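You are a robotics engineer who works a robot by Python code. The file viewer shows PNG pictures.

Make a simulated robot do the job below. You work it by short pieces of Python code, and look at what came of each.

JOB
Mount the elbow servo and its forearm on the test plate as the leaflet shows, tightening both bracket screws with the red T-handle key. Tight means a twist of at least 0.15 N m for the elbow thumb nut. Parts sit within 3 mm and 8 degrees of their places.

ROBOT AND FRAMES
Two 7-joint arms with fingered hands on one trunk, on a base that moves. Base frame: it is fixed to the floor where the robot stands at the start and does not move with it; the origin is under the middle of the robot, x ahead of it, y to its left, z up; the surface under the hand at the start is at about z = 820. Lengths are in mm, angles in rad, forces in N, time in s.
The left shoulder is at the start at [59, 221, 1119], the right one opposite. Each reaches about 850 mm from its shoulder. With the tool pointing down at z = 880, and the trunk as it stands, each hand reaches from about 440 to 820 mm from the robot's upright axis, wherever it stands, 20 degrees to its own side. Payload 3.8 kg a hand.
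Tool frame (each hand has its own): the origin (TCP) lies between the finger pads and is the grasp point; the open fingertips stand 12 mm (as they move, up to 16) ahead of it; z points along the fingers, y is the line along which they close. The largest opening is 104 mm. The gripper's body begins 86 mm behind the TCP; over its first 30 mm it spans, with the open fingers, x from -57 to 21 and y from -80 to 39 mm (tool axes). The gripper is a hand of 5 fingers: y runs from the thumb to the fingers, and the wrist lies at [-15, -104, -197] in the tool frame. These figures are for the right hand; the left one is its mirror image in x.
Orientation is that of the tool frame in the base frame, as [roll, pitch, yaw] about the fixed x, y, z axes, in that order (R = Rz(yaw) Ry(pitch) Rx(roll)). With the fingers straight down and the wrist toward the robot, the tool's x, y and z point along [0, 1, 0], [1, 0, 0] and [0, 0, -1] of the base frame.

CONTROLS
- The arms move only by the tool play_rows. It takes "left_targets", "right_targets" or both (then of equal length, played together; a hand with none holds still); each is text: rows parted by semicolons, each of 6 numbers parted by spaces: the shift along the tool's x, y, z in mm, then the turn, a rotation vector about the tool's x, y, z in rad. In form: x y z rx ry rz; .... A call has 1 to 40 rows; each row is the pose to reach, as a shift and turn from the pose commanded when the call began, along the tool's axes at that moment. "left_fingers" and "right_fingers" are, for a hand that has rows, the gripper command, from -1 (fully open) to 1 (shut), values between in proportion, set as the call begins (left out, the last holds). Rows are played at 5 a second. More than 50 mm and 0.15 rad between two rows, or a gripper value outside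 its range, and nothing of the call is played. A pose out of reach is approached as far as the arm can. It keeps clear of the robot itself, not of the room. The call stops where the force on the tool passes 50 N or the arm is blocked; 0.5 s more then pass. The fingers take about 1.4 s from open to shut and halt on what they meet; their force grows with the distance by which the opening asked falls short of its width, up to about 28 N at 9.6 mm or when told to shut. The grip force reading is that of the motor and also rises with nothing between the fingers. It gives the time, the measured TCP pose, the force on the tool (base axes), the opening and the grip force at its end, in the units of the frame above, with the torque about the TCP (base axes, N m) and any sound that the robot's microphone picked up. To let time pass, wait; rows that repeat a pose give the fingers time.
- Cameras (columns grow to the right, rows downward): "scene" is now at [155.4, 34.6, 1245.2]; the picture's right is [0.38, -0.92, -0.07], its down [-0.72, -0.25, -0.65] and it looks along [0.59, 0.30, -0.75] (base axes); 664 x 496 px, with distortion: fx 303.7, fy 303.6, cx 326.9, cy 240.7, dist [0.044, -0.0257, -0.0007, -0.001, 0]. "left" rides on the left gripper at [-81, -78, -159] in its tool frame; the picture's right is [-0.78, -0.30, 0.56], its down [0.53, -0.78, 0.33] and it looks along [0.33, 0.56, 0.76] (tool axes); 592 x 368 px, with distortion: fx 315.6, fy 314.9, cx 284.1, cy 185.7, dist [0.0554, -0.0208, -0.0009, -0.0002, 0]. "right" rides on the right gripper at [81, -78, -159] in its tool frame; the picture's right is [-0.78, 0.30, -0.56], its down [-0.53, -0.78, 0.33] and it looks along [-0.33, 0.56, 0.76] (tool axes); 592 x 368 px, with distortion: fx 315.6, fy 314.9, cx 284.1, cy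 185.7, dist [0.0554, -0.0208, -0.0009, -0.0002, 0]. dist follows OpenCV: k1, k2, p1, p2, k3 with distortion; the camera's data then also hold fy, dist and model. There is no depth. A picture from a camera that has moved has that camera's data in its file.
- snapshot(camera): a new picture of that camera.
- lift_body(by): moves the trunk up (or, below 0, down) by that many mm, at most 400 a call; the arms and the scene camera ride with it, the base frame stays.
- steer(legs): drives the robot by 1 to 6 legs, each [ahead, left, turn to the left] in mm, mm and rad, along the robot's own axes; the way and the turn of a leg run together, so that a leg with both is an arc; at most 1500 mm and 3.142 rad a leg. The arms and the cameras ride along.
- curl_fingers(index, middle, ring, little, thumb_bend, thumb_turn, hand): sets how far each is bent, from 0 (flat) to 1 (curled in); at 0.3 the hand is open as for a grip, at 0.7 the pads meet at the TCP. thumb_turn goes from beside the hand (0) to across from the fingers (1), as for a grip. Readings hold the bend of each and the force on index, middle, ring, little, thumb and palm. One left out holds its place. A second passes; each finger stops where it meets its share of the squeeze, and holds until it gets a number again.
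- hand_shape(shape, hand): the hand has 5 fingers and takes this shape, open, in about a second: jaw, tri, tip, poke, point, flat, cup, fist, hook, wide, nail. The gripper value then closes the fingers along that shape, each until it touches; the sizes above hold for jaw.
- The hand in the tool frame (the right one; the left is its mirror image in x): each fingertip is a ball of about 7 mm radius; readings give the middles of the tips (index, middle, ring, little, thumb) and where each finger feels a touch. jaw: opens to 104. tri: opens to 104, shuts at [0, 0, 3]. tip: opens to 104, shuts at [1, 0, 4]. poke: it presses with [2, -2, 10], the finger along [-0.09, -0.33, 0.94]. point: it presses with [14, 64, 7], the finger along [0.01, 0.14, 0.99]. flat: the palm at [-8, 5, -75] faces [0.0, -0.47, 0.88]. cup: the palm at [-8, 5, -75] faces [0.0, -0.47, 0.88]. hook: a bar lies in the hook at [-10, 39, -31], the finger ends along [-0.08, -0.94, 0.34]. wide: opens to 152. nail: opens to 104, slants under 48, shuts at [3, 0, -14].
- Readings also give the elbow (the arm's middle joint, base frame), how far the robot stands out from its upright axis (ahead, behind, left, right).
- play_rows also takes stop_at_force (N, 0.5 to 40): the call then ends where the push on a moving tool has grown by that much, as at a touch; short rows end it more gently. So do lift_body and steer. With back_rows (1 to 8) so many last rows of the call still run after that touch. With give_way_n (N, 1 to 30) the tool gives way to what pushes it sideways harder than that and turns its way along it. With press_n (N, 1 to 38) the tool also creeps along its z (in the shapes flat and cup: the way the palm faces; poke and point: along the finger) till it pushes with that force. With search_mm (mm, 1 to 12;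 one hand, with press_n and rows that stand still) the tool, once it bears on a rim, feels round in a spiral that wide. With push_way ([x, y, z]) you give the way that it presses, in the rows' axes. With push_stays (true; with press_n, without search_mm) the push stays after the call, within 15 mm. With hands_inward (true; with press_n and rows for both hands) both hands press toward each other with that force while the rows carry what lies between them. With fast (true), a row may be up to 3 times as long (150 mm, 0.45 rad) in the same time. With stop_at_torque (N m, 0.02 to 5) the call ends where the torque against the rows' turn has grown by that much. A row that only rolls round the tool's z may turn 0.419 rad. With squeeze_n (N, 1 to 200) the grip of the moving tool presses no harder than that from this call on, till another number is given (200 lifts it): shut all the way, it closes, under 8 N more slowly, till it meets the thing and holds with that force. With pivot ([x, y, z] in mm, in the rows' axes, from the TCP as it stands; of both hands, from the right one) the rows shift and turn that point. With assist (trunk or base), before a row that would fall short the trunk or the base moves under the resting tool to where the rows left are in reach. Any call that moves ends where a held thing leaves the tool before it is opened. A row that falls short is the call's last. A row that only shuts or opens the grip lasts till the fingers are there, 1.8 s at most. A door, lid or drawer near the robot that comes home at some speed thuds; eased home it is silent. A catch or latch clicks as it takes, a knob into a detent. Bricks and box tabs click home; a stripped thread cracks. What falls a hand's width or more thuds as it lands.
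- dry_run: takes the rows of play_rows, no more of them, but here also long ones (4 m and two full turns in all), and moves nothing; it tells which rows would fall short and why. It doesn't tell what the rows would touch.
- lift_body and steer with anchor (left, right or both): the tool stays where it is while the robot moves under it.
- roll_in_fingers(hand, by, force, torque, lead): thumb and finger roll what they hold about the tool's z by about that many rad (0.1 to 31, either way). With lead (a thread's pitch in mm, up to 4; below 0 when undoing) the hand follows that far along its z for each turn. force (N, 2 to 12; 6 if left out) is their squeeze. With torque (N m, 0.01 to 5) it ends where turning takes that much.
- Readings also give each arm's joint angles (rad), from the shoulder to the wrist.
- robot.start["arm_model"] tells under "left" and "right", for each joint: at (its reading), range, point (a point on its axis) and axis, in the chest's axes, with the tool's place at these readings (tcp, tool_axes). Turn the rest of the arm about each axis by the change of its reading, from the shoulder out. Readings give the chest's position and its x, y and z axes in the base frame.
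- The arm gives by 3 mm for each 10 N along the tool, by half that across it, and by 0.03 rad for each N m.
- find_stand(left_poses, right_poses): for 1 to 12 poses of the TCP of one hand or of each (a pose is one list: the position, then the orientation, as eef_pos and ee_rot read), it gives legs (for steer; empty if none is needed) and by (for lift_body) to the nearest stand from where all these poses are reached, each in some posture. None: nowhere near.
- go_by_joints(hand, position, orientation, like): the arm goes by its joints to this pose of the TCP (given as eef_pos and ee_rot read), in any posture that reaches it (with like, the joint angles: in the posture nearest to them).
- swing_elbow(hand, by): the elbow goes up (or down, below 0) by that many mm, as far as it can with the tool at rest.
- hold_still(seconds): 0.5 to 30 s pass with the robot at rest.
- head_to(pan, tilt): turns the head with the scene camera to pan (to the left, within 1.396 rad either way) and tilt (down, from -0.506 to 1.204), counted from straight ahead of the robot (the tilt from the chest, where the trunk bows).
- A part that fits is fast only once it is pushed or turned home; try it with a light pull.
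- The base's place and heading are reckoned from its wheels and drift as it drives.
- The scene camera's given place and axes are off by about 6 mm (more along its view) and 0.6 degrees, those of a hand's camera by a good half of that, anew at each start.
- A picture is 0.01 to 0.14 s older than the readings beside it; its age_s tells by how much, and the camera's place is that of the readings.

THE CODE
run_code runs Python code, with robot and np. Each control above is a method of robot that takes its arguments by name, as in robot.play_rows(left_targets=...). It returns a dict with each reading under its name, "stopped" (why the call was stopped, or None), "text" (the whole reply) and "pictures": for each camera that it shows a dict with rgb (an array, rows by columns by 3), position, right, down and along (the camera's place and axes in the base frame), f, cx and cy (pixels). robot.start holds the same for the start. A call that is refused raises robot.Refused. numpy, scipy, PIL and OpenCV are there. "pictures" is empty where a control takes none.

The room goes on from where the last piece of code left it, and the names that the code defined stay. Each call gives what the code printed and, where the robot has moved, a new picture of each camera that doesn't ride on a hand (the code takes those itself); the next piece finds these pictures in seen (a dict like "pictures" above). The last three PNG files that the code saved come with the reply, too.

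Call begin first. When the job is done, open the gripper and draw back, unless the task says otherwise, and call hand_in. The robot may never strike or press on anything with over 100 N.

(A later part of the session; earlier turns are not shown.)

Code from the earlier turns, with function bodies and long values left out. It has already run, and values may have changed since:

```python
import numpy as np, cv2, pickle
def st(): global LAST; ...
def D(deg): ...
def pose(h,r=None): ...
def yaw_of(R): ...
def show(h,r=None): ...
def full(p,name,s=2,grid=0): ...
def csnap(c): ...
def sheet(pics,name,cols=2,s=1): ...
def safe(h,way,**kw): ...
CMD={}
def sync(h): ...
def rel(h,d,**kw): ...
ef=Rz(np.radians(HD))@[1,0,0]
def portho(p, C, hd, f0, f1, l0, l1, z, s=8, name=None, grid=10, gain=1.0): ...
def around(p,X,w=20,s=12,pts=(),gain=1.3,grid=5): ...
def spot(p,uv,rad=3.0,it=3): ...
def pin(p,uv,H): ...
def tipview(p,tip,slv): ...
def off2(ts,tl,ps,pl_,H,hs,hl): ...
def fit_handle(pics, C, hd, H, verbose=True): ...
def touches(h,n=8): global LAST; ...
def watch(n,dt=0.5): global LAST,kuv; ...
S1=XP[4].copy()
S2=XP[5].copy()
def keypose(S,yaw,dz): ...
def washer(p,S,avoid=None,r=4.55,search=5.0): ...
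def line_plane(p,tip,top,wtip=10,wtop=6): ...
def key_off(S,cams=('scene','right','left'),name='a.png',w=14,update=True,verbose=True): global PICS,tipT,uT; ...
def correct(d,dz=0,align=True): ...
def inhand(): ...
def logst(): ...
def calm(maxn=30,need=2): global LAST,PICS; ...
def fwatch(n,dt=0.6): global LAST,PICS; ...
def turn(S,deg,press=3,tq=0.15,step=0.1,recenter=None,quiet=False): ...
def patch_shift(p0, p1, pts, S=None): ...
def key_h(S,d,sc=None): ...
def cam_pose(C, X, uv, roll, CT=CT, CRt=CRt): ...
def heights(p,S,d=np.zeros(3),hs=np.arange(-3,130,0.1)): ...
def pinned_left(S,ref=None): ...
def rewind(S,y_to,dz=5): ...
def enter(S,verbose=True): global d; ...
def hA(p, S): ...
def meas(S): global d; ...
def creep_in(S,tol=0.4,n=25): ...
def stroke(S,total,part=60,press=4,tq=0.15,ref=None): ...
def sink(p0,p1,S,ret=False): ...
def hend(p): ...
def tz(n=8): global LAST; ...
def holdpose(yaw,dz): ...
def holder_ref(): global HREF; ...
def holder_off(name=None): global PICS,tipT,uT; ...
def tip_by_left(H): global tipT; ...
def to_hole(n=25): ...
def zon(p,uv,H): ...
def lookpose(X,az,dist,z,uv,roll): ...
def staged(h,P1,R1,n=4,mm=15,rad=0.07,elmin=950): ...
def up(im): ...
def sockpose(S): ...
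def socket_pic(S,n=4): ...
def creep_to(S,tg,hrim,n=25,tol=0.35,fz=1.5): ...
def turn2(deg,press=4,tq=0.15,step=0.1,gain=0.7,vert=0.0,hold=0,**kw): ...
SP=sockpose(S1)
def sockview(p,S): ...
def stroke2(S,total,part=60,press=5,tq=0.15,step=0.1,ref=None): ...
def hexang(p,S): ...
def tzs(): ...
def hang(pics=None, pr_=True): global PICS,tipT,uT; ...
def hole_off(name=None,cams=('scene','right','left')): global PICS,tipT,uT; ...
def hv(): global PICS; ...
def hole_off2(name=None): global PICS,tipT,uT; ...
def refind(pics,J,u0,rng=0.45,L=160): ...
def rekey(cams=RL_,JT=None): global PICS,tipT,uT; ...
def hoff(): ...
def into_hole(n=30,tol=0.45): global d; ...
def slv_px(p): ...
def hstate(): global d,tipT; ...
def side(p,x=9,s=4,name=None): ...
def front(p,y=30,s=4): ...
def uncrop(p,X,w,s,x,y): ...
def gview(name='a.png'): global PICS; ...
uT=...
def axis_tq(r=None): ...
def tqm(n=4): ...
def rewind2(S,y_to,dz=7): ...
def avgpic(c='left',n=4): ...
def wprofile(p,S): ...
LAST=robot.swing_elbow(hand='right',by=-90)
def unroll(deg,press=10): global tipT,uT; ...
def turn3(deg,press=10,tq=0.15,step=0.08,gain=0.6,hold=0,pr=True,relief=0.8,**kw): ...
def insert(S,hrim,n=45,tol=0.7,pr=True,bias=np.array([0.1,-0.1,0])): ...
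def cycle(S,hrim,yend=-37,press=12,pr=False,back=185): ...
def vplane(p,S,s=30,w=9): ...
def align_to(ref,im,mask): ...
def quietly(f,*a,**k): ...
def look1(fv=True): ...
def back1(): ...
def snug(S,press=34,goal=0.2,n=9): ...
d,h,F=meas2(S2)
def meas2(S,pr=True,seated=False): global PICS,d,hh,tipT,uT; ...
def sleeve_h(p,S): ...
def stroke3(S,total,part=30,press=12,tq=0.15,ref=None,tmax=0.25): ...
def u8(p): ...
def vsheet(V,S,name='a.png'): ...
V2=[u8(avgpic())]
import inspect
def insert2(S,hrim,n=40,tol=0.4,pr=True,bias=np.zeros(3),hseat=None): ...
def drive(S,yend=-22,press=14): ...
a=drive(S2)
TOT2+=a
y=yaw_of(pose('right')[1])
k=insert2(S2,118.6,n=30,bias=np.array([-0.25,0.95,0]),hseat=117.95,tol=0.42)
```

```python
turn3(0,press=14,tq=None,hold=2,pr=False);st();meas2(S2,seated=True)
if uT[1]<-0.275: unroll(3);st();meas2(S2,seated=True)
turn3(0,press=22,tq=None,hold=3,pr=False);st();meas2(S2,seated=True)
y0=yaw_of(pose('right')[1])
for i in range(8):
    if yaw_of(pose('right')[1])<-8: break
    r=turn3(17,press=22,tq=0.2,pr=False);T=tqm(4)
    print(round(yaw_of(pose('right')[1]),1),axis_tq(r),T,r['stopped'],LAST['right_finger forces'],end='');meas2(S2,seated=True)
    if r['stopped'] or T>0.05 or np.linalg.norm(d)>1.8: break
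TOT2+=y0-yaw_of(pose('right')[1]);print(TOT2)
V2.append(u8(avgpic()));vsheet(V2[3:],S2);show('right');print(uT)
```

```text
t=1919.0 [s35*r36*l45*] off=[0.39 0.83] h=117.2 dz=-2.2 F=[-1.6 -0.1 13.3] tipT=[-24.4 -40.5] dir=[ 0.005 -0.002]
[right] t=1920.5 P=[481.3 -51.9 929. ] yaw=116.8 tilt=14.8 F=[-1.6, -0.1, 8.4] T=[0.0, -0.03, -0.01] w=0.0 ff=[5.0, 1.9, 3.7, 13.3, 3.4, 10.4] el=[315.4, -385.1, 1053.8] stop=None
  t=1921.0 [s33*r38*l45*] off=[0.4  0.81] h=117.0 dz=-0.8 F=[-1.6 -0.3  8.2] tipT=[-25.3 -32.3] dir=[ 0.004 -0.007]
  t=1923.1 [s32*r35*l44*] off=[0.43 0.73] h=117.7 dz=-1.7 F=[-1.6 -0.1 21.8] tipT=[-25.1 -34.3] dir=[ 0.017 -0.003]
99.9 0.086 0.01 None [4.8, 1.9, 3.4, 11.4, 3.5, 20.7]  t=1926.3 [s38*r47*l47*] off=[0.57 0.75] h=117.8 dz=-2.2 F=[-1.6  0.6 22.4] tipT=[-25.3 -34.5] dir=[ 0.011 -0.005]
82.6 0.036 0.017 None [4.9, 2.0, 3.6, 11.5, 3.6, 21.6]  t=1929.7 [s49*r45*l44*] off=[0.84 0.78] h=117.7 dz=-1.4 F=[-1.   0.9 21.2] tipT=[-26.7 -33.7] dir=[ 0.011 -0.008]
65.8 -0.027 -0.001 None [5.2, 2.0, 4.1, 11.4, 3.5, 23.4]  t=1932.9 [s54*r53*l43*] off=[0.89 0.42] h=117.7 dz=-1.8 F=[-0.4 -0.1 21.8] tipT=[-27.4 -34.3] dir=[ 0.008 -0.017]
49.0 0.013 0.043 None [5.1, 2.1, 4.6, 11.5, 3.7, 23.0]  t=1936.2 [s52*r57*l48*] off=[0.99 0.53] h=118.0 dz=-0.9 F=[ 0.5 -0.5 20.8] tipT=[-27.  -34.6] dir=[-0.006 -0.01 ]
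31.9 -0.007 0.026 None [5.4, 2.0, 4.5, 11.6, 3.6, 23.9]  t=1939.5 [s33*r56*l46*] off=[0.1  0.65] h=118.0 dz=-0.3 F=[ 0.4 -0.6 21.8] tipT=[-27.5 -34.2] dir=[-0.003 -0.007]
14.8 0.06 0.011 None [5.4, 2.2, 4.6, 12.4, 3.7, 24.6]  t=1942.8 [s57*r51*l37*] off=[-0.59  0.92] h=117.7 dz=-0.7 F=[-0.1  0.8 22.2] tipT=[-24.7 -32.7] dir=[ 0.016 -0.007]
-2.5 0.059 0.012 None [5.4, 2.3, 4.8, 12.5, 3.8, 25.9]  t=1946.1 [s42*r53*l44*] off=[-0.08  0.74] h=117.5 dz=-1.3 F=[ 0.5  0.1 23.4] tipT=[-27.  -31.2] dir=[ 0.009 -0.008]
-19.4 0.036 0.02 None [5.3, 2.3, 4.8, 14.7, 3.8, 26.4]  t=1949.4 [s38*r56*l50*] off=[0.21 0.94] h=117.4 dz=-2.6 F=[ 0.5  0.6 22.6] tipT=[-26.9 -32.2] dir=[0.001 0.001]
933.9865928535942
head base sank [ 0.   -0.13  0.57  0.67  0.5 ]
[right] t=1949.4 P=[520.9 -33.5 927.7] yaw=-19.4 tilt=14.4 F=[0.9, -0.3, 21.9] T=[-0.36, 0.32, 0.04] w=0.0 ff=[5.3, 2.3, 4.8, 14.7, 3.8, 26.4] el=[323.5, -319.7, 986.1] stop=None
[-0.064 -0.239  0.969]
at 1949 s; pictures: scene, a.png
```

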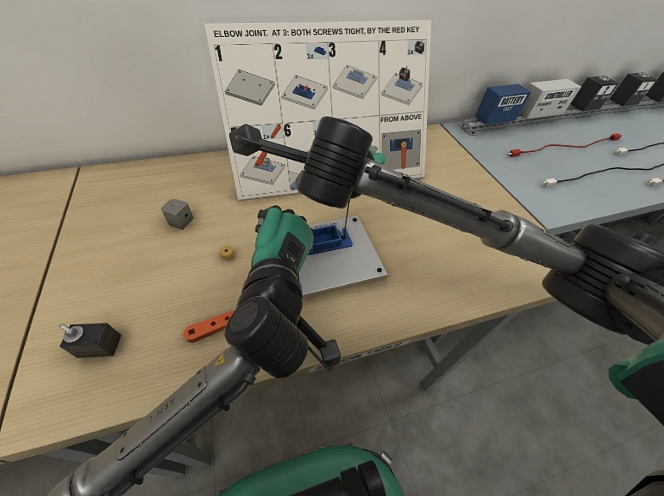

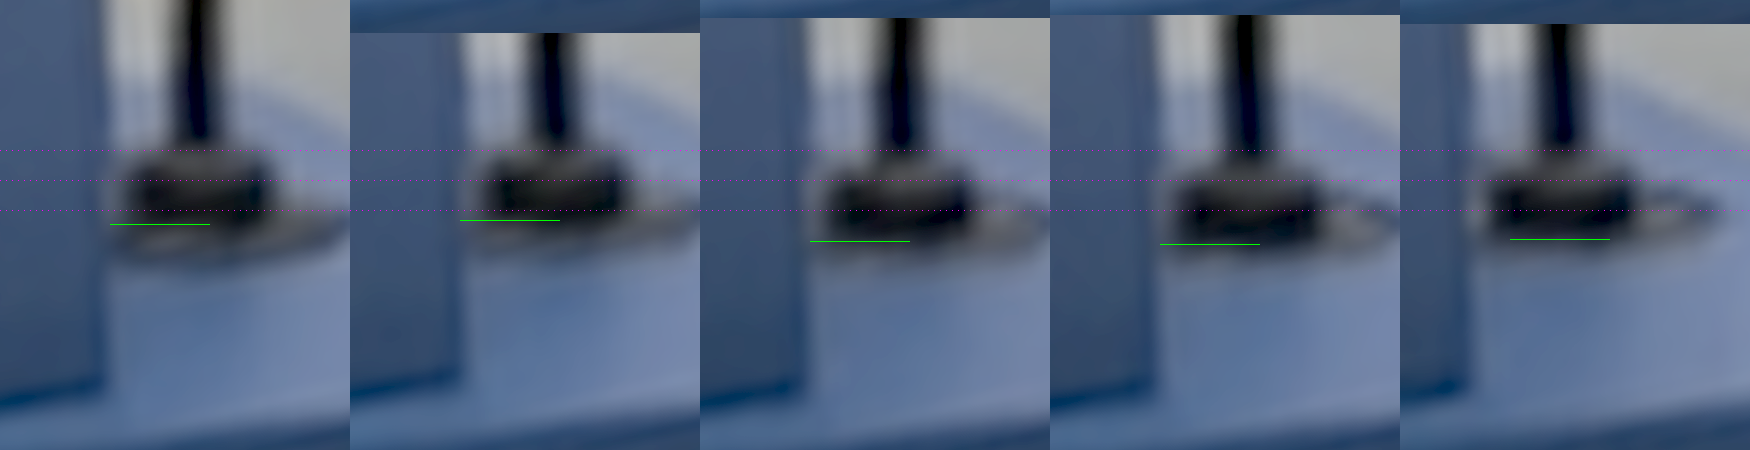

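```python
turn3(0,press=8,tq=None,hold=2,pr=False,gain=0)
y=yaw_of(pose('right')[1]);rewind2(S2,y+150,dz=11)
k=insert2(S2,118.6,n=30,bias=np.array([-0.2,0.95,0]),hseat=117.9,tol=0.45);print(k);show('right')
```

```text
[right] t=1959.9 P=[480.8 -53.9 938.3] yaw=130.3 tilt=14.0 F=[-0.4, -0.3, 0.0] T=[0.0, -0.02, -0.06] w=0.0 ff=[4.9, 2.2, 3.7, 13.8, 2.8, 7.9] el=[340.0, -339.9, 1035.2] stop=None
  t=1960.4 [s50*r37*l48*] off=[ 2.64 -0.23] h=125.5 dz=8.1 F=[-0.4 -0.2  0. ] tipT=[-28.  -35.7] dir=[ 0.016 -0.035]
  t=1961.7 [s50*r36*l47*] off=[0.33 0.95] h=125.8 dz=8.5 F=[-0.3  0.1 -0.3] tipT=[-28.5 -35.1] dir=[-0.001 -0.002]
  t=1963.1 [s51*r33*l49*] off=[0.53 0.44] h=121.1 dz=2.5 F=[ 0.1 -0.2  0.1] tipT=[-29.3 -35. ] dir=[ 0.001 -0.   ]
  t=1964.0 [s49*r34*l50*] off=[-0.28  0.32] h=121.5 dz=3.8 F=[-0.3  0.1  0.3] tipT=[-28.  -33.7] dir=[-0.    -0.001]
  t=1964.8 [s50*r34*l50*] off=[-0.    0.31] h=121.1 dz=3.4 F=[-0.1  0.5  0.3] tipT=[-28.  -33.8] dir=[-0. -0.]
  t=1965.6 [s50*r34*l48*] off=[0.06 0.3 ] h=121.1 dz=3.4 F=[-0.1 -0.4 -0.2] tipT=[-28.1 -33.9] dir=[-0.    -0.001]
  t=1966.8 [s51*r31*l43*] off=[-0.51  1.26] h=121.4 dz=3.2 F=[-0.1  0.  -0.2] tipT=[-29.  -34.5] dir=[ 0.001 -0.003]
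  t=1968.0 [s49*r32*l44*] off=[-0.11  1.32] h=118.6 dz=1.6 F=[-0.   0.1  0. ] tipT=[-27.1 -35.3] dir=[-0.001 -0.003]
  t=1969.0 [s50*r35*l47*] off=[-0.03  1.21] h=117.5 dz=0.2 F=[-0.   0.3 -0.6] tipT=[-28.3 -35.1] dir=[-0.003 -0.003]
  t=1970.1 [s51*r35*l48*] off=[-0.2   1.24] h=117.0 dz=-3.2 F=[-0.  -0.   0.4] tipT=[-27.6 -34.8] dir=[-0.002 -0.003]
  t=1971.2 [s50*r34*l49*] off=[-0.12  1.38] h=116.9 dz=-3.2 F=[-0.1  0.   3.1] tipT=[-27.6 -34.7] dir=[-0.002 -0.001]
10
[right] t=1971.2 P=[480.6 -56.3 927.3] yaw=130.4 tilt=15.7 F=[0.5, 0.1, 3.2] T=[0.0, -0.06, 0.02] w=0.0 ff=[5.8, 2.9, 4.4, 14.3, 2.7, 8.0] el=[338.5, -344.2, 1035.0] stop=None
at 1971 s; pictures: scene
```

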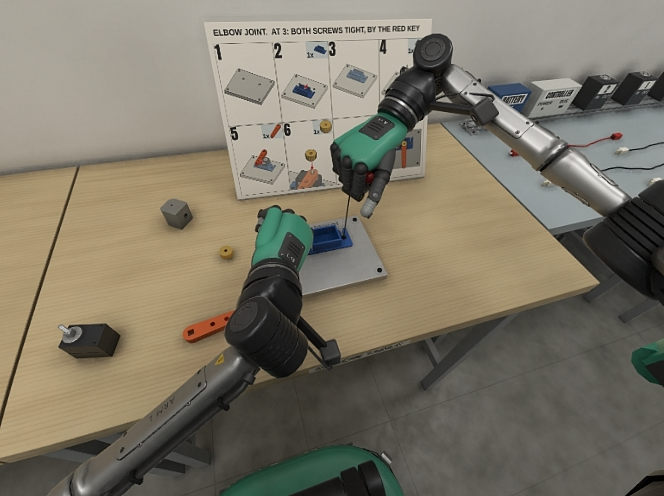

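```python
turn3(0,press=14,tq=None,hold=2,pr=False);st();meas2(S2,seated=True)
turn3(0,press=26,tq=None,hold=3,pr=False);st();meas2(S2,seated=True)
y0=yaw_of(pose('right')[1])
for i in range(12):
    if yaw_of(pose('right')[1])<-10: break
    r=turn3(12,press=26,tq=0.2,pr=False,step=0.06);T=tqm(4)
    print(round(yaw_of(pose('right')[1]),1),axis_tq(r),T,r['stopped'],LAST['right_finger forces'],end='');meas2(S2,seated=True)
    if r['stopped'] or T>0.06 or np.linalg.norm(d)>2.0: break
TOT2+=y0-yaw_of(pose('right')[1]);print(TOT2)
V2.append(u8(avgpic()));vsheet(V2[4:],S2);show('right');print(uT)
```

```text
t=1973.0 [s47*r33*l48*] off=[0.1  1.15] h=117.1 dz=-2.1 F=[-1.3 -0.2 12.7] tipT=[-27.1 -36.1] dir=[ 0.01  -0.003]
  t=1974.9 [s49*r34*l46*] off=[0.15 1.22] h=116.9 dz=-1.0 F=[-1.9 -0.9 25.7] tipT=[-27.2 -35.3] dir=[0.018 0.007]
118.5 0.042 0.068 None [5.3, 2.5, 4.3, 16.4, 3.7, 22.7]  t=1978.7 [s36*r36*l47*] off=[0.35 0.84] h=117.1 dz=-1.2 F=[-0.4 -0.  24.8] tipT=[-27.2 -35. ] dir=[0.015 0.   ]
946.2304852613848
head base sank [0.   0.4  0.83 0.37 1.03]
[right] t=1978.7 P=[479.  -51.5 929. ] yaw=118.5 tilt=15.3 F=[-0.4, -0.2, 24.8] T=[0.04, -0.6, 0.07] w=0.0 ff=[5.3, 2.5, 4.3, 16.4, 3.7, 22.7] el=[315.9, -372.5, 1032.9] stop=None
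[-0.058 -0.267  0.962]
at 1979 s; pictures: scene, a.png
```

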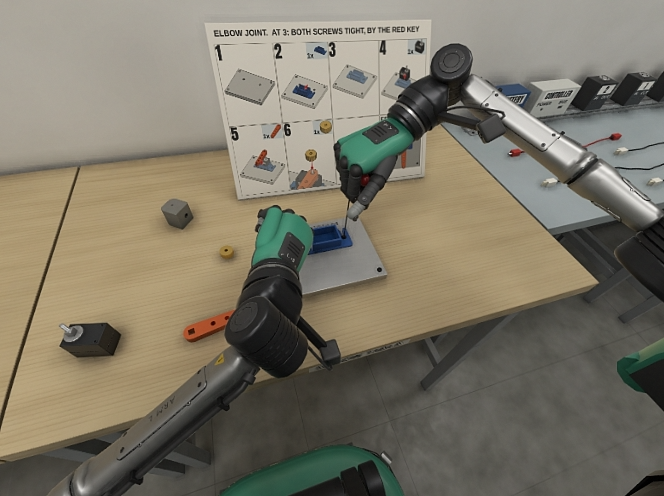

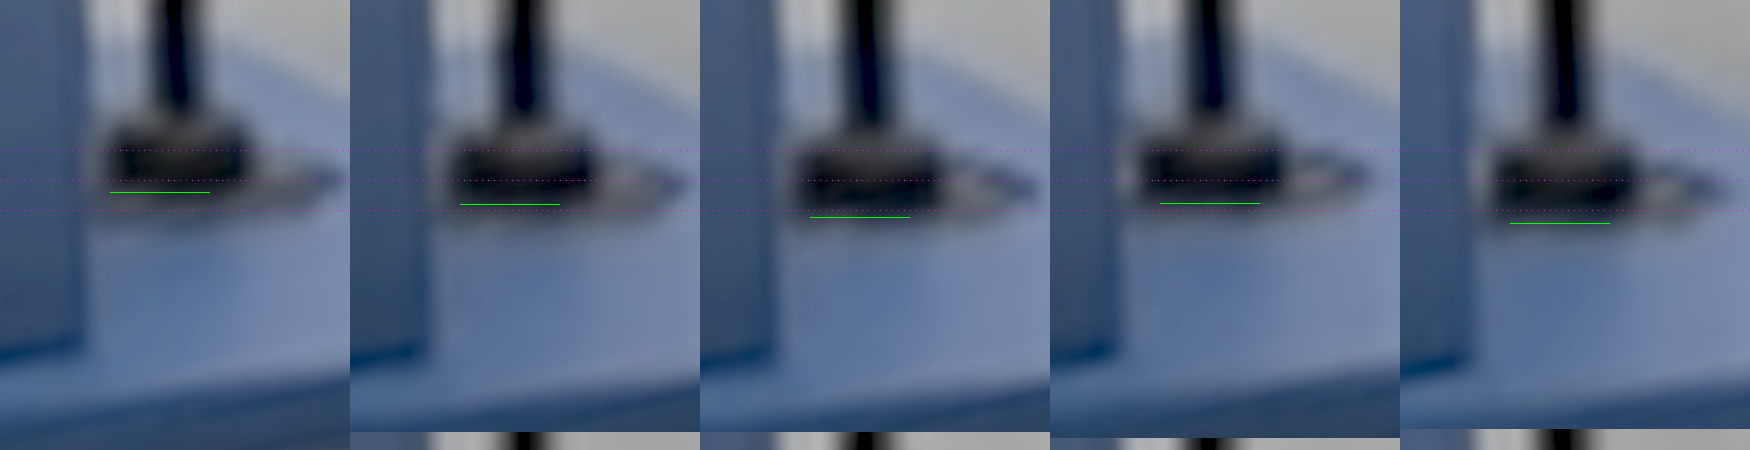

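```python
turn3(0,press=35,tq=None,hold=4,pr=False);st();meas2(S2,seated=True)
log=[]
for i in range(10):
    if yaw_of(pose('right')[1])<-10: break
    r=turn3(9,press=35,tq=0.25,pr=False,step=0.05);T=tqm(4);log.append(T)
    print(round(yaw_of(pose('right')[1]),1),axis_tq(r),T,r['stopped'],LAST['right_finger forces'],end='');meas2(S2,seated=True)
    if r['stopped'] or T>0.2 or np.linalg.norm(d)>2.0 or (max(log)>0.09 and T<max(log)-0.04): break
V2.append(u8(avgpic()));vsheet(V2[5:],S2);show('right');print(uT)
```

```text
t=1980.8 [s35*r38*l45*] off=[0.37 0.85] h=117.3 dz=-1.5 F=[-2.2 -0.  34.2] tipT=[-27.  -35.6] dir=[ 0.012 -0.003]
109.6 0.134 0.119 None [5.0, 2.7, 4.3, 16.1, 4.4, 32.5]  t=1984.0 [s26*r36*l46*] off=[0.4 0.7] h=117.5 dz=-3.1 F=[-0.2  0.2 35.2] tipT=[-28.6 -35.8] dir=[ 0.008 -0.008]
100.3 0.105 0.049 None [5.2, 2.6, 4.3, 16.4, 3.9, 33.5]  t=1987.2 [s38*r43*l48*] off=[0.6  0.73] h=117.4 dz=-2.7 F=[-0.6 -0.3 35.1] tipT=[-27.9 -35.1] dir=[ 0.009 -0.002]
head base sank [0.   0.3  0.13 0.4  0.3 ]
[right] t=1987.2 P=[480.  -44.4 927.6] yaw=100.3 tilt=15.9 F=[-0.3, -0.8, 34.8] T=[-0.24, -0.8, 0.04] w=0.0 ff=[5.2, 2.6, 4.3, 16.4, 3.9, 33.5] el=[289.2, -402.2, 1040.3] stop=None
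[-0.057 -0.272  0.961]
at 1987 s; pictures: scene, a.png
```

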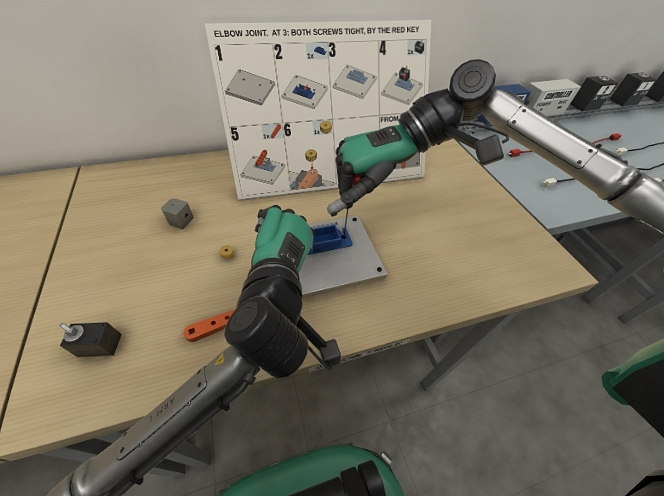

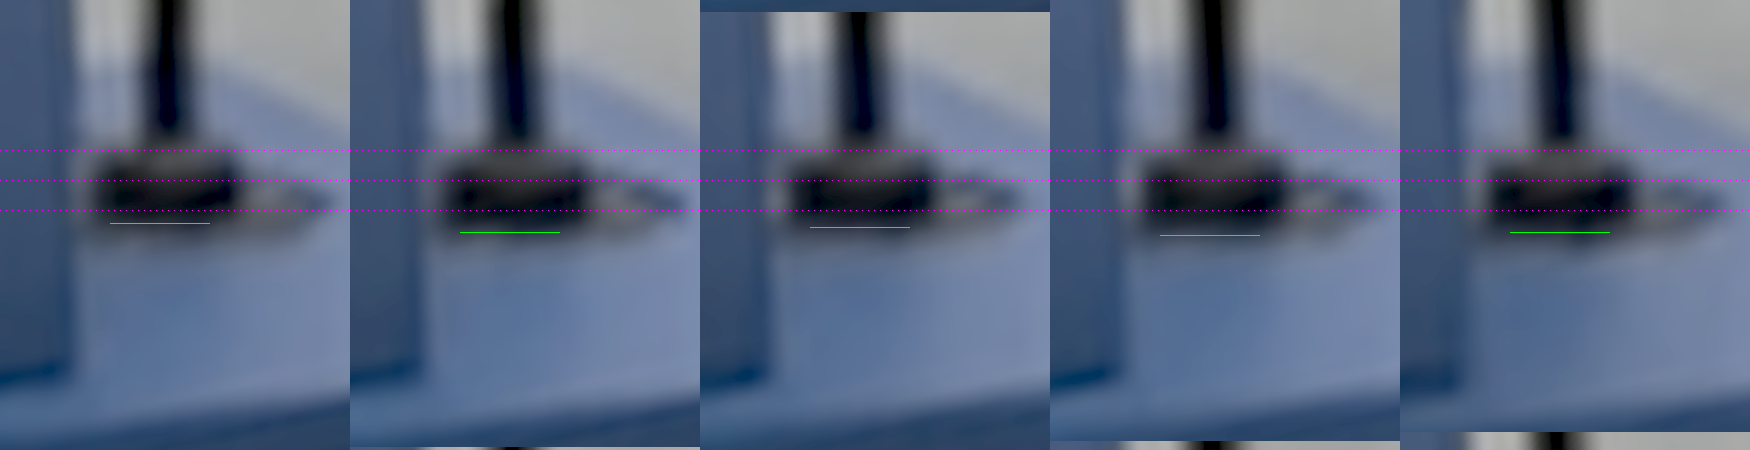

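```python
log=[]
for i in range(9):
    r=turn3(8,press=36,tq=0.25,pr=False,step=0.05);T=tqm(4);log.append(T)
    print(round(yaw_of(pose('right')[1]),1),axis_tq(r),T,r['stopped'],LAST['right_finger forces'],end='');meas2(S2,seated=True)
    if r['stopped'] or (T>0.105 and i>2) or np.linalg.norm(d)>2.0: break
V2.append(u8(avgpic()));vsheet(V2[6:],S2);show('right');print(uT)
```

```text
92.6 0.123 0.097 None [4.9, 2.6, 4.4, 16.6, 4.2, 34.1]  t=1990.3 [s41*r41*l47*] off=[0.67 0.73] h=117.5 dz=-2.8 F=[-0.1  0.2 34.7] tipT=[-28.4 -34.5] dir=[ 0.001 -0.002]
84.7 0.065 0.09 None [4.8, 2.5, 4.4, 16.5, 4.4, 36.0]  t=1993.3 [s48*r41*l47*] off=[0.76 0.82] h=117.4 dz=-1.5 F=[ 0.  -0.2 35.9] tipT=[-27.2 -35.3] dir=[0.002 0.001]
76.3 0.095 0.022 None [5.0, 2.5, 4.3, 16.8, 4.0, 36.2]  t=1996.3 [s54*r45*l49*] off=[0.91 0.86] h=117.5 dz=-2.5 F=[-0.7  0.3 36. ] tipT=[-27.1 -32.5] dir=[0.003 0.002]
68.3 0.038 0.038 None [5.0, 2.6, 4.6, 16.9, 4.0, 36.0]  t=1999.4 [s53*r50*l45*] off=[0.97 0.55] h=117.6 dz=-3.1 F=[ 0.1  0.1 35. ] tipT=[-27.  -33.3] dir=[ 0.006 -0.007]
60.6 0.096 0.141 None [4.6, 2.6, 4.4, 17.1, 4.6, 36.8]  t=2002.6 [s53*r56*l46*] off=[1.12 0.53] h=117.6 dz=-2.0 F=[-0.4  0.2 36.9] tipT=[-27.9 -33.5] dir=[ 0.003 -0.002]
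head base sank [ 0.    0.   -0.03  0.03  0.07]
[right] t=2002.6 P=[490.  -31.  928.4] yaw=60.6 tilt=15.4 F=[-0.8, 0.4, 36.5] T=[-0.7, -0.47, 0.09] w=0.0 ff=[4.6, 2.6, 4.4, 17.1, 4.6, 36.8] el=[251.7, -445.9, 1076.7] stop=None
[-0.058 -0.26   0.964]
at 2003 s; pictures: scene, a.png
```

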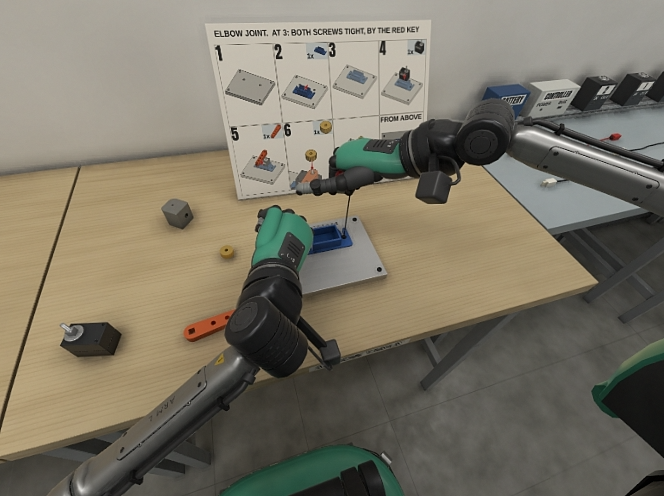

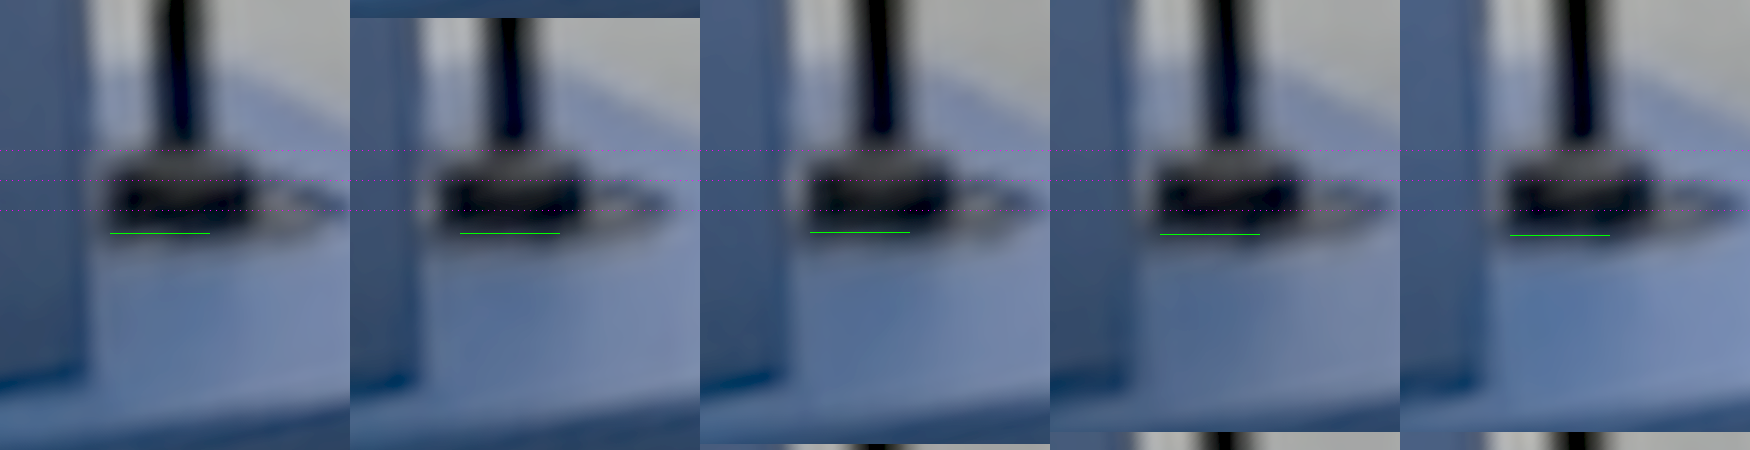

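```python
turn3(0,press=15,tq=None,hold=2,pr=False,gain=0);turn3(-5,press=5,tq=None,hold=2,pr=False,gain=0)
sync('right');rel('right',[0,0,25],mm=4,quiet=True);st();show('right');print(LAST['right_finger forces'])
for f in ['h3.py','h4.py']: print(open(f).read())
```

```text
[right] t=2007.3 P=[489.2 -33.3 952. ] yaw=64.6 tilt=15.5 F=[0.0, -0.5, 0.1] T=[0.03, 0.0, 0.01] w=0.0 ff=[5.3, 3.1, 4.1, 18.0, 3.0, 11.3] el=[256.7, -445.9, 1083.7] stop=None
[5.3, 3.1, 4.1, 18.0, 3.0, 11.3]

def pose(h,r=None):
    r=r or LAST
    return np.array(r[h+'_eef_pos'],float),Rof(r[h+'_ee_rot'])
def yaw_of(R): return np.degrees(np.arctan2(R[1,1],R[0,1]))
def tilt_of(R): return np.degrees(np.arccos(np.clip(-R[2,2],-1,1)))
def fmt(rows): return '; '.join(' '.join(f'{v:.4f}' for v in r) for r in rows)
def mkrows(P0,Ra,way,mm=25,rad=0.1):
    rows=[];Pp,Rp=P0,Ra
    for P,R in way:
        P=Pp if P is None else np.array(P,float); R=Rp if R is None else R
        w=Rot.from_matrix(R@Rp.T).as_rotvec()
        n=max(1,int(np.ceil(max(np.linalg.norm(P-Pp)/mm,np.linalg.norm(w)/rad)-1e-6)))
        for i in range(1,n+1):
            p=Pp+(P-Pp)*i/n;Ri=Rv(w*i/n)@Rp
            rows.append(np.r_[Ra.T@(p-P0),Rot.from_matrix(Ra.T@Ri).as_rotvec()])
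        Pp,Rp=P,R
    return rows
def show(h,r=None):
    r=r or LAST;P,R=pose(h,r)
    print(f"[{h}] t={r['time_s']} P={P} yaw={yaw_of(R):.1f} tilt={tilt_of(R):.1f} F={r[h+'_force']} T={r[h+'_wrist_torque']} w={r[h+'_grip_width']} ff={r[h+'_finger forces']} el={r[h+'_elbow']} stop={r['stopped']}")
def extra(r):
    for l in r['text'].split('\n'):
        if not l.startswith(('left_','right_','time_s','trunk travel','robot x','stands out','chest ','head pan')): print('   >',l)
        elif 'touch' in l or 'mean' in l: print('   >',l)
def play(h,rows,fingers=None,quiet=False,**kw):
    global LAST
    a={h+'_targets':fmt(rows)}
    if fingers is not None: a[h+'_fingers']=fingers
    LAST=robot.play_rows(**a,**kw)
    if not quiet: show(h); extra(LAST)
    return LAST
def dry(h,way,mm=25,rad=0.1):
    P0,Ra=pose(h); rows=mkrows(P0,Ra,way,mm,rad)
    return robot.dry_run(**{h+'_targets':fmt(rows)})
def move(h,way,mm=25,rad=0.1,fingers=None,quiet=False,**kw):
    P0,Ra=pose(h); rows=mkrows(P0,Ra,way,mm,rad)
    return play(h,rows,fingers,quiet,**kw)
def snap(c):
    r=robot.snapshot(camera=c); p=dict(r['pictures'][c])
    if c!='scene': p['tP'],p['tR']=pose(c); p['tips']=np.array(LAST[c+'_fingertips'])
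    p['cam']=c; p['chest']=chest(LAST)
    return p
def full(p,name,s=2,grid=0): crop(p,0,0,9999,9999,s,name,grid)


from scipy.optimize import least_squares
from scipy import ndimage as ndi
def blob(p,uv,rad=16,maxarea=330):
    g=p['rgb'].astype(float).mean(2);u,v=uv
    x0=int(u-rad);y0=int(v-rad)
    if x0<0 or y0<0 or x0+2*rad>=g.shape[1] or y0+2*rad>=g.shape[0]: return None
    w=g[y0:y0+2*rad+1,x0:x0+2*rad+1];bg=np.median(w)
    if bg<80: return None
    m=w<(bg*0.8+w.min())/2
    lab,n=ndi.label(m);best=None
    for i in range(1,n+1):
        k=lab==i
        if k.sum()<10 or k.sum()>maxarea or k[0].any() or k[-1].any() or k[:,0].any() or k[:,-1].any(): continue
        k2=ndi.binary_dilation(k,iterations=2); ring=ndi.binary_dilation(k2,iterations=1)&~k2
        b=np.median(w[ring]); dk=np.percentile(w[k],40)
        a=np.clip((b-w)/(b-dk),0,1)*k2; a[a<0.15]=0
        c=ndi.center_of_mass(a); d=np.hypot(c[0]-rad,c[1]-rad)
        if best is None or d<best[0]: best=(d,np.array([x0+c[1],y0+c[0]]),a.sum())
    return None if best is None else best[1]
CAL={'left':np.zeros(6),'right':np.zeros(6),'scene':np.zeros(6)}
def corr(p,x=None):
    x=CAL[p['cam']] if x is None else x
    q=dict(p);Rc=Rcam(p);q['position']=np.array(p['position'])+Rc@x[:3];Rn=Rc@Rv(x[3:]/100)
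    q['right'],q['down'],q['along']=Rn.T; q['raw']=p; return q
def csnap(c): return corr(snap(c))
at 2007 s; pictures: scene
```

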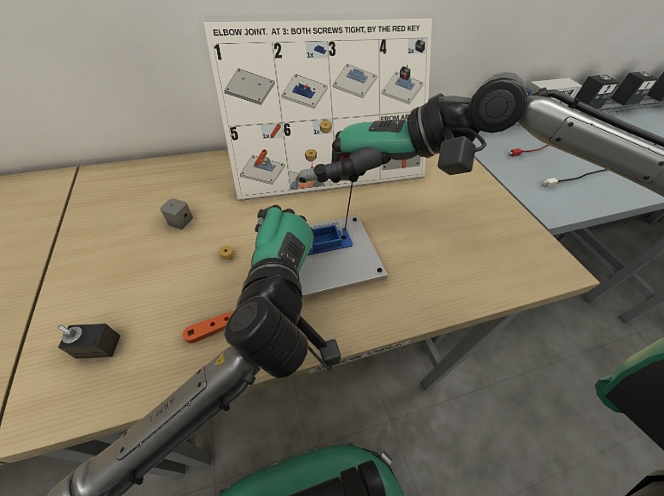

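```python
sync('right');rel('right',[0,0,40],mm=6,quiet=True)
safe('right',[(CMD['right'][0]+[10,-140,20],None)],mm=15)
sync('left');rel('left',[0,0,25],mm=6,quiet=True)
SP2=sockpose(S2)
print(staged('left',SP[0]+[0,0,25],SP[1],n=4,elmin=870))
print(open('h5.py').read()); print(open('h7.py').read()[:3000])
```

```text
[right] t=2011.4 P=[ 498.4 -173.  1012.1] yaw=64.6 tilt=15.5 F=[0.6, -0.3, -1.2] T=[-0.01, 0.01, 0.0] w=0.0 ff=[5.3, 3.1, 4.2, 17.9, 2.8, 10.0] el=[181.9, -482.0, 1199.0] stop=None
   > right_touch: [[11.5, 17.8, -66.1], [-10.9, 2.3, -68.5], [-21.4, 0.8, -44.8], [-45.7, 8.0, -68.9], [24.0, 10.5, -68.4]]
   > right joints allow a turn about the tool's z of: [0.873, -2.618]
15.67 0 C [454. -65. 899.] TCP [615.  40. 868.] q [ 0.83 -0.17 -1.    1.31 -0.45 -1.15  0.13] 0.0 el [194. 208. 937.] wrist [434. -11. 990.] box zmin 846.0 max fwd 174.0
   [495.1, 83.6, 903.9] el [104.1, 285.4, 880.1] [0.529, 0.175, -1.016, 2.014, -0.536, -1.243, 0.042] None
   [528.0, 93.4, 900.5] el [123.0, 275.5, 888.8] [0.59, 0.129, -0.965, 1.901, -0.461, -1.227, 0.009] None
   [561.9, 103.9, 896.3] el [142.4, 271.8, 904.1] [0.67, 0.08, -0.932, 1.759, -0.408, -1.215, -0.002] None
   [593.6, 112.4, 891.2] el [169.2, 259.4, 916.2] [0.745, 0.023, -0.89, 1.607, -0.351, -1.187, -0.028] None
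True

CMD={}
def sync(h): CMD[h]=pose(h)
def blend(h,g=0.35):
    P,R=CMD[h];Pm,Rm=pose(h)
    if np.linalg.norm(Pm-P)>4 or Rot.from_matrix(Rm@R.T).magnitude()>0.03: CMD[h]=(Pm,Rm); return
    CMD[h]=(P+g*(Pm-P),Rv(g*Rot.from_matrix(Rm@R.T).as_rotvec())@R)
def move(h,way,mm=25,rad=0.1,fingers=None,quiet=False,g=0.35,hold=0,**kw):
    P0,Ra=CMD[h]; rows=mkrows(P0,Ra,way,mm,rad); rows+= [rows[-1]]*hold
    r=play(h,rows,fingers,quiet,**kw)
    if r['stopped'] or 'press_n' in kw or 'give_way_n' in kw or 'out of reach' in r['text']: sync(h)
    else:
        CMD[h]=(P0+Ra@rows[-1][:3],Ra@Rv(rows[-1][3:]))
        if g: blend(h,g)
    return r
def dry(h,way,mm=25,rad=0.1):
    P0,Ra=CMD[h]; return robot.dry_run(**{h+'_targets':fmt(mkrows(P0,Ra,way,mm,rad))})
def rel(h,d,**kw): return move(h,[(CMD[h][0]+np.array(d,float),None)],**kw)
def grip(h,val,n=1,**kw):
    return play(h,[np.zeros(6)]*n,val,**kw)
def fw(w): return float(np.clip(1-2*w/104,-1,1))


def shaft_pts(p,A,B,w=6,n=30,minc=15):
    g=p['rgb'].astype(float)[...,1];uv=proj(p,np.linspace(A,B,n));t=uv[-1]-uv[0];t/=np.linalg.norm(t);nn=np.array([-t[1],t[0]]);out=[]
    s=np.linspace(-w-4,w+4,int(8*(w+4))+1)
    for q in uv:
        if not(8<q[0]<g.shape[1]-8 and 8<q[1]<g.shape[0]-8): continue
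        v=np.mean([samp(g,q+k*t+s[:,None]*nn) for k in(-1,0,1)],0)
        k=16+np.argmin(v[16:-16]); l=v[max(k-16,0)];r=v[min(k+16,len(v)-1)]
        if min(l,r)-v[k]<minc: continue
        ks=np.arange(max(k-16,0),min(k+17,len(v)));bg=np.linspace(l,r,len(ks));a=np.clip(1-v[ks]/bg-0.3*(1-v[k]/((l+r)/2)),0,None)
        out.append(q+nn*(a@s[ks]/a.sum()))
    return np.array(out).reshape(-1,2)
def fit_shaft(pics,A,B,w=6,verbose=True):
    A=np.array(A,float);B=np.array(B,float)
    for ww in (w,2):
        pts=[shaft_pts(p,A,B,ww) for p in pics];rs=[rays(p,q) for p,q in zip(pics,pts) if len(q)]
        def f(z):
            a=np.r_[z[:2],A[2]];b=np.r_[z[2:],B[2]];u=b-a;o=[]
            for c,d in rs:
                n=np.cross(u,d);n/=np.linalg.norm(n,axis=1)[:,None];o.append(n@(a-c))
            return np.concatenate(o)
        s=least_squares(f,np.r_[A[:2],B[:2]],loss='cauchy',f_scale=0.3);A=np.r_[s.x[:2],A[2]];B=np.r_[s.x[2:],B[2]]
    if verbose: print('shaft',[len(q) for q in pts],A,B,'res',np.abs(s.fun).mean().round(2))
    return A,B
at 2020 s; pictures: scene
```

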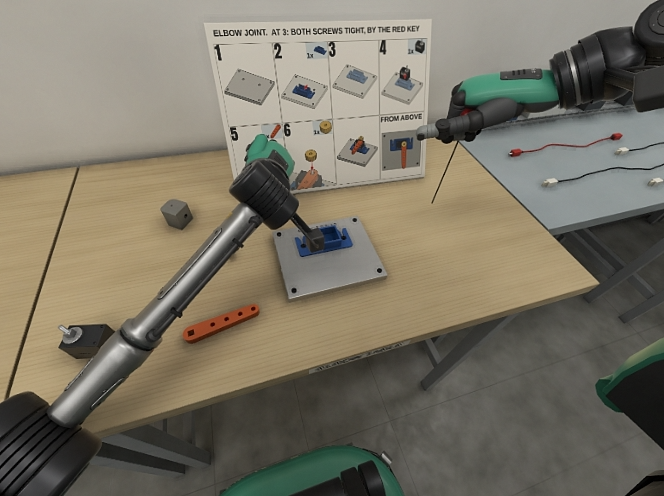

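```python
T2=SP2[0]-8*ef+[0,0,4]
print(staged('left',T2+[0,0,21],SP2[1],n=2,elmin=880));print(staged('left',T2,SP2[1],n=1,elmin=880))
pS2=socket_pic(S2);print(hexang(pS2,S2));show('left')
staged('left',T2+[0,0,21],SP2[1],n=1,elmin=880);staged('left',SP[0]+[0,0,25],SP[1],n=2,elmin=880);staged('left',SP[0]-8*ef+[0,0,4],SP[1],n=1,elmin=880)
pS1=socket_pic(S1);print(hexang(pS1,S1));staged('left',SP[0]+[0,0,25],SP[1],n=1,elmin=880)
sheet([sockview(pS1,S1),sockview(pS2,S2)],'a.png',2);full(pS2,'b.png')
```

```text
[598.8, 75.4, 894.0] el [189.9, 247.9, 934.9] [0.84, -0.03, -0.998, 1.511, -0.344, -1.225, 0.08] None
   [607.1, 35.9, 893.2] el [222.7, 241.9, 967.6] [1.009, -0.073, -1.187, 1.386, -0.257, -1.271, 0.262] None
True
   [608.3, 37.1, 871.9] el [222.3, 246.2, 972.8] [1.033, -0.054, -1.262, 1.351, -0.236, -1.243, 0.342] None
True
(np.float64(-0.3), np.float64(0.064), np.float64(1.09))
[left] t=2027.8 P=[608.5  37.  872. ] yaw=-30.6 tilt=48.7 F=[0.3, 0.7, 0.0] T=[0.03, 0.0, 0.02] w=0.1 ff=[0.1, 0.0, 0.1, 0.0, 0.0, 0.0] el=[222.3, 246.2, 972.8] stop=None
   [607.7, 39.2, 892.4] el [232.4, 256.0, 987.9] [1.105, -0.031, -1.295, 1.391, -0.161, -1.286, 0.356] None
   [599.7, 76.5, 892.8] el [223.2, 287.8, 978.7] [1.082, 0.084, -1.269, 1.508, -0.145, -1.286, 0.333] None
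   [594.3, 113.6, 895.0] el [213.6, 319.9, 981.9] [1.075, 0.204, -1.257, 1.611, -0.113, -1.271, 0.323] None
   [585.9, 111.0, 872.2] el [204.1, 322.3, 971.0] [1.035, 0.208, -1.281, 1.606, -0.161, -1.257, 0.358] None
(np.float64(0.3), np.float64(0.048), np.float64(1.06))
   [592.2, 113.4, 893.4] el [210.1, 319.7, 975.7] [1.066, 0.201, -1.25, 1.611, -0.12, -1.272, 0.316] None
at 2038 s; pictures: scene, a.png, b.png
```

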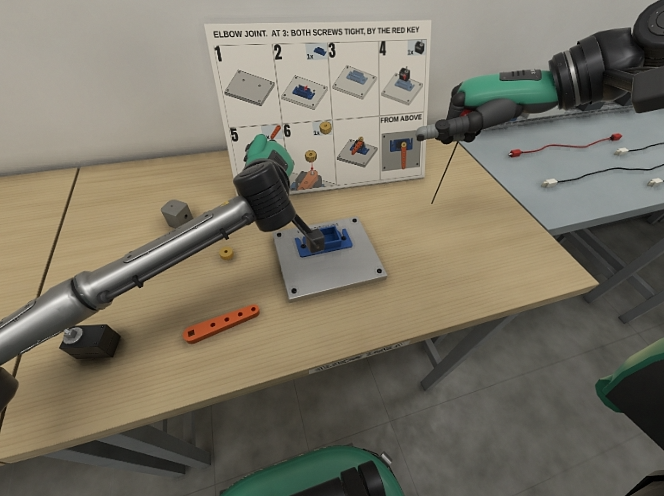

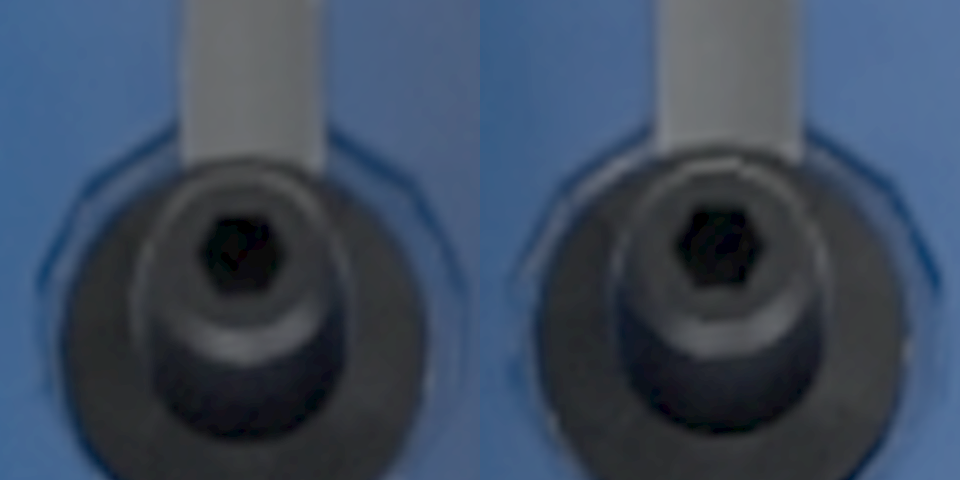

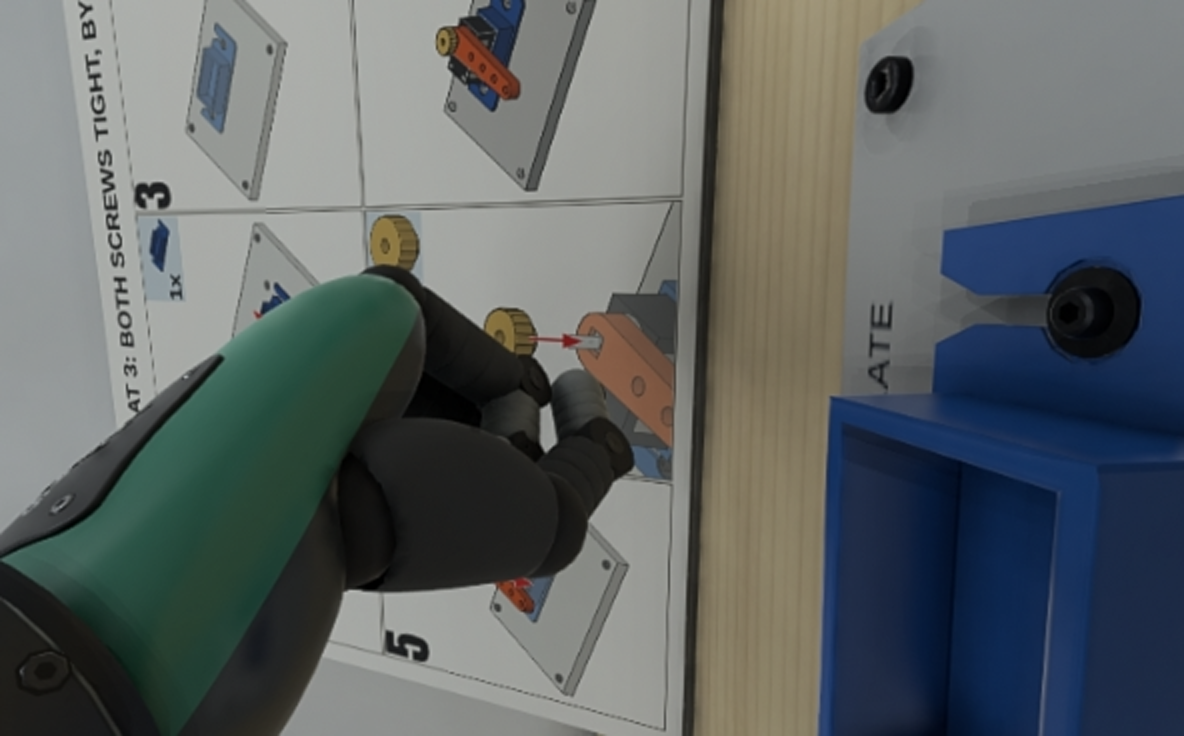

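```python
print(staged('left',np.array([520,160,950.]),D(-70),n=4,elmin=900))
LAST=robot.head_to(pan=0.25,tilt=0.75);st();sc=csnap('scene');lf=csnap('left')
print(robot.start['pictures'].keys())
s0=robot.start['pictures']['scene'];print({k:v for k,v in s0.items() if k!='rgb'})
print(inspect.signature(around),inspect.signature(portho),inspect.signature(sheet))
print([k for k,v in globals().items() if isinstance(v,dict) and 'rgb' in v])
sheet([around(s0,[530,285,845],35,10),around(sc,[545,272,845],35,10)],'a.png',2);full(lf,'b.png')
```

```text
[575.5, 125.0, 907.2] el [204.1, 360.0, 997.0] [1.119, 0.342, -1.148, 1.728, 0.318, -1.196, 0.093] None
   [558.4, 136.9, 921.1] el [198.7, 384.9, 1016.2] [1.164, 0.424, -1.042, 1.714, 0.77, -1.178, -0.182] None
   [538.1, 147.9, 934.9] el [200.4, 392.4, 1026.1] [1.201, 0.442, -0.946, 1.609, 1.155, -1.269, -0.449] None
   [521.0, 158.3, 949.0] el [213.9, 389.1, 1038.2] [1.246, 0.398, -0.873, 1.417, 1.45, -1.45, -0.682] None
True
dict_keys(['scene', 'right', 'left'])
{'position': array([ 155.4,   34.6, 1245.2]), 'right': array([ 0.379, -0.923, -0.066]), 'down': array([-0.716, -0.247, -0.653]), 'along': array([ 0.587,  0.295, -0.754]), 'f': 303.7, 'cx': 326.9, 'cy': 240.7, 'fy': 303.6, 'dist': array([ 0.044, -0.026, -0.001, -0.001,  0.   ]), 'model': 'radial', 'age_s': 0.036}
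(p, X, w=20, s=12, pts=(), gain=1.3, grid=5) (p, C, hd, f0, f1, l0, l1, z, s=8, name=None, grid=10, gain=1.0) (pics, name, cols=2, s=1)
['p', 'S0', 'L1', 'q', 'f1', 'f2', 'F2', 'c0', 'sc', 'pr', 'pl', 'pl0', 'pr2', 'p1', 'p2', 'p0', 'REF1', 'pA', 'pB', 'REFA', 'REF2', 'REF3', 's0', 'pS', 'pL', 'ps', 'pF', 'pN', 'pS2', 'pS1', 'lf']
at 2045 s; pictures: scene, a.png, b.png
```

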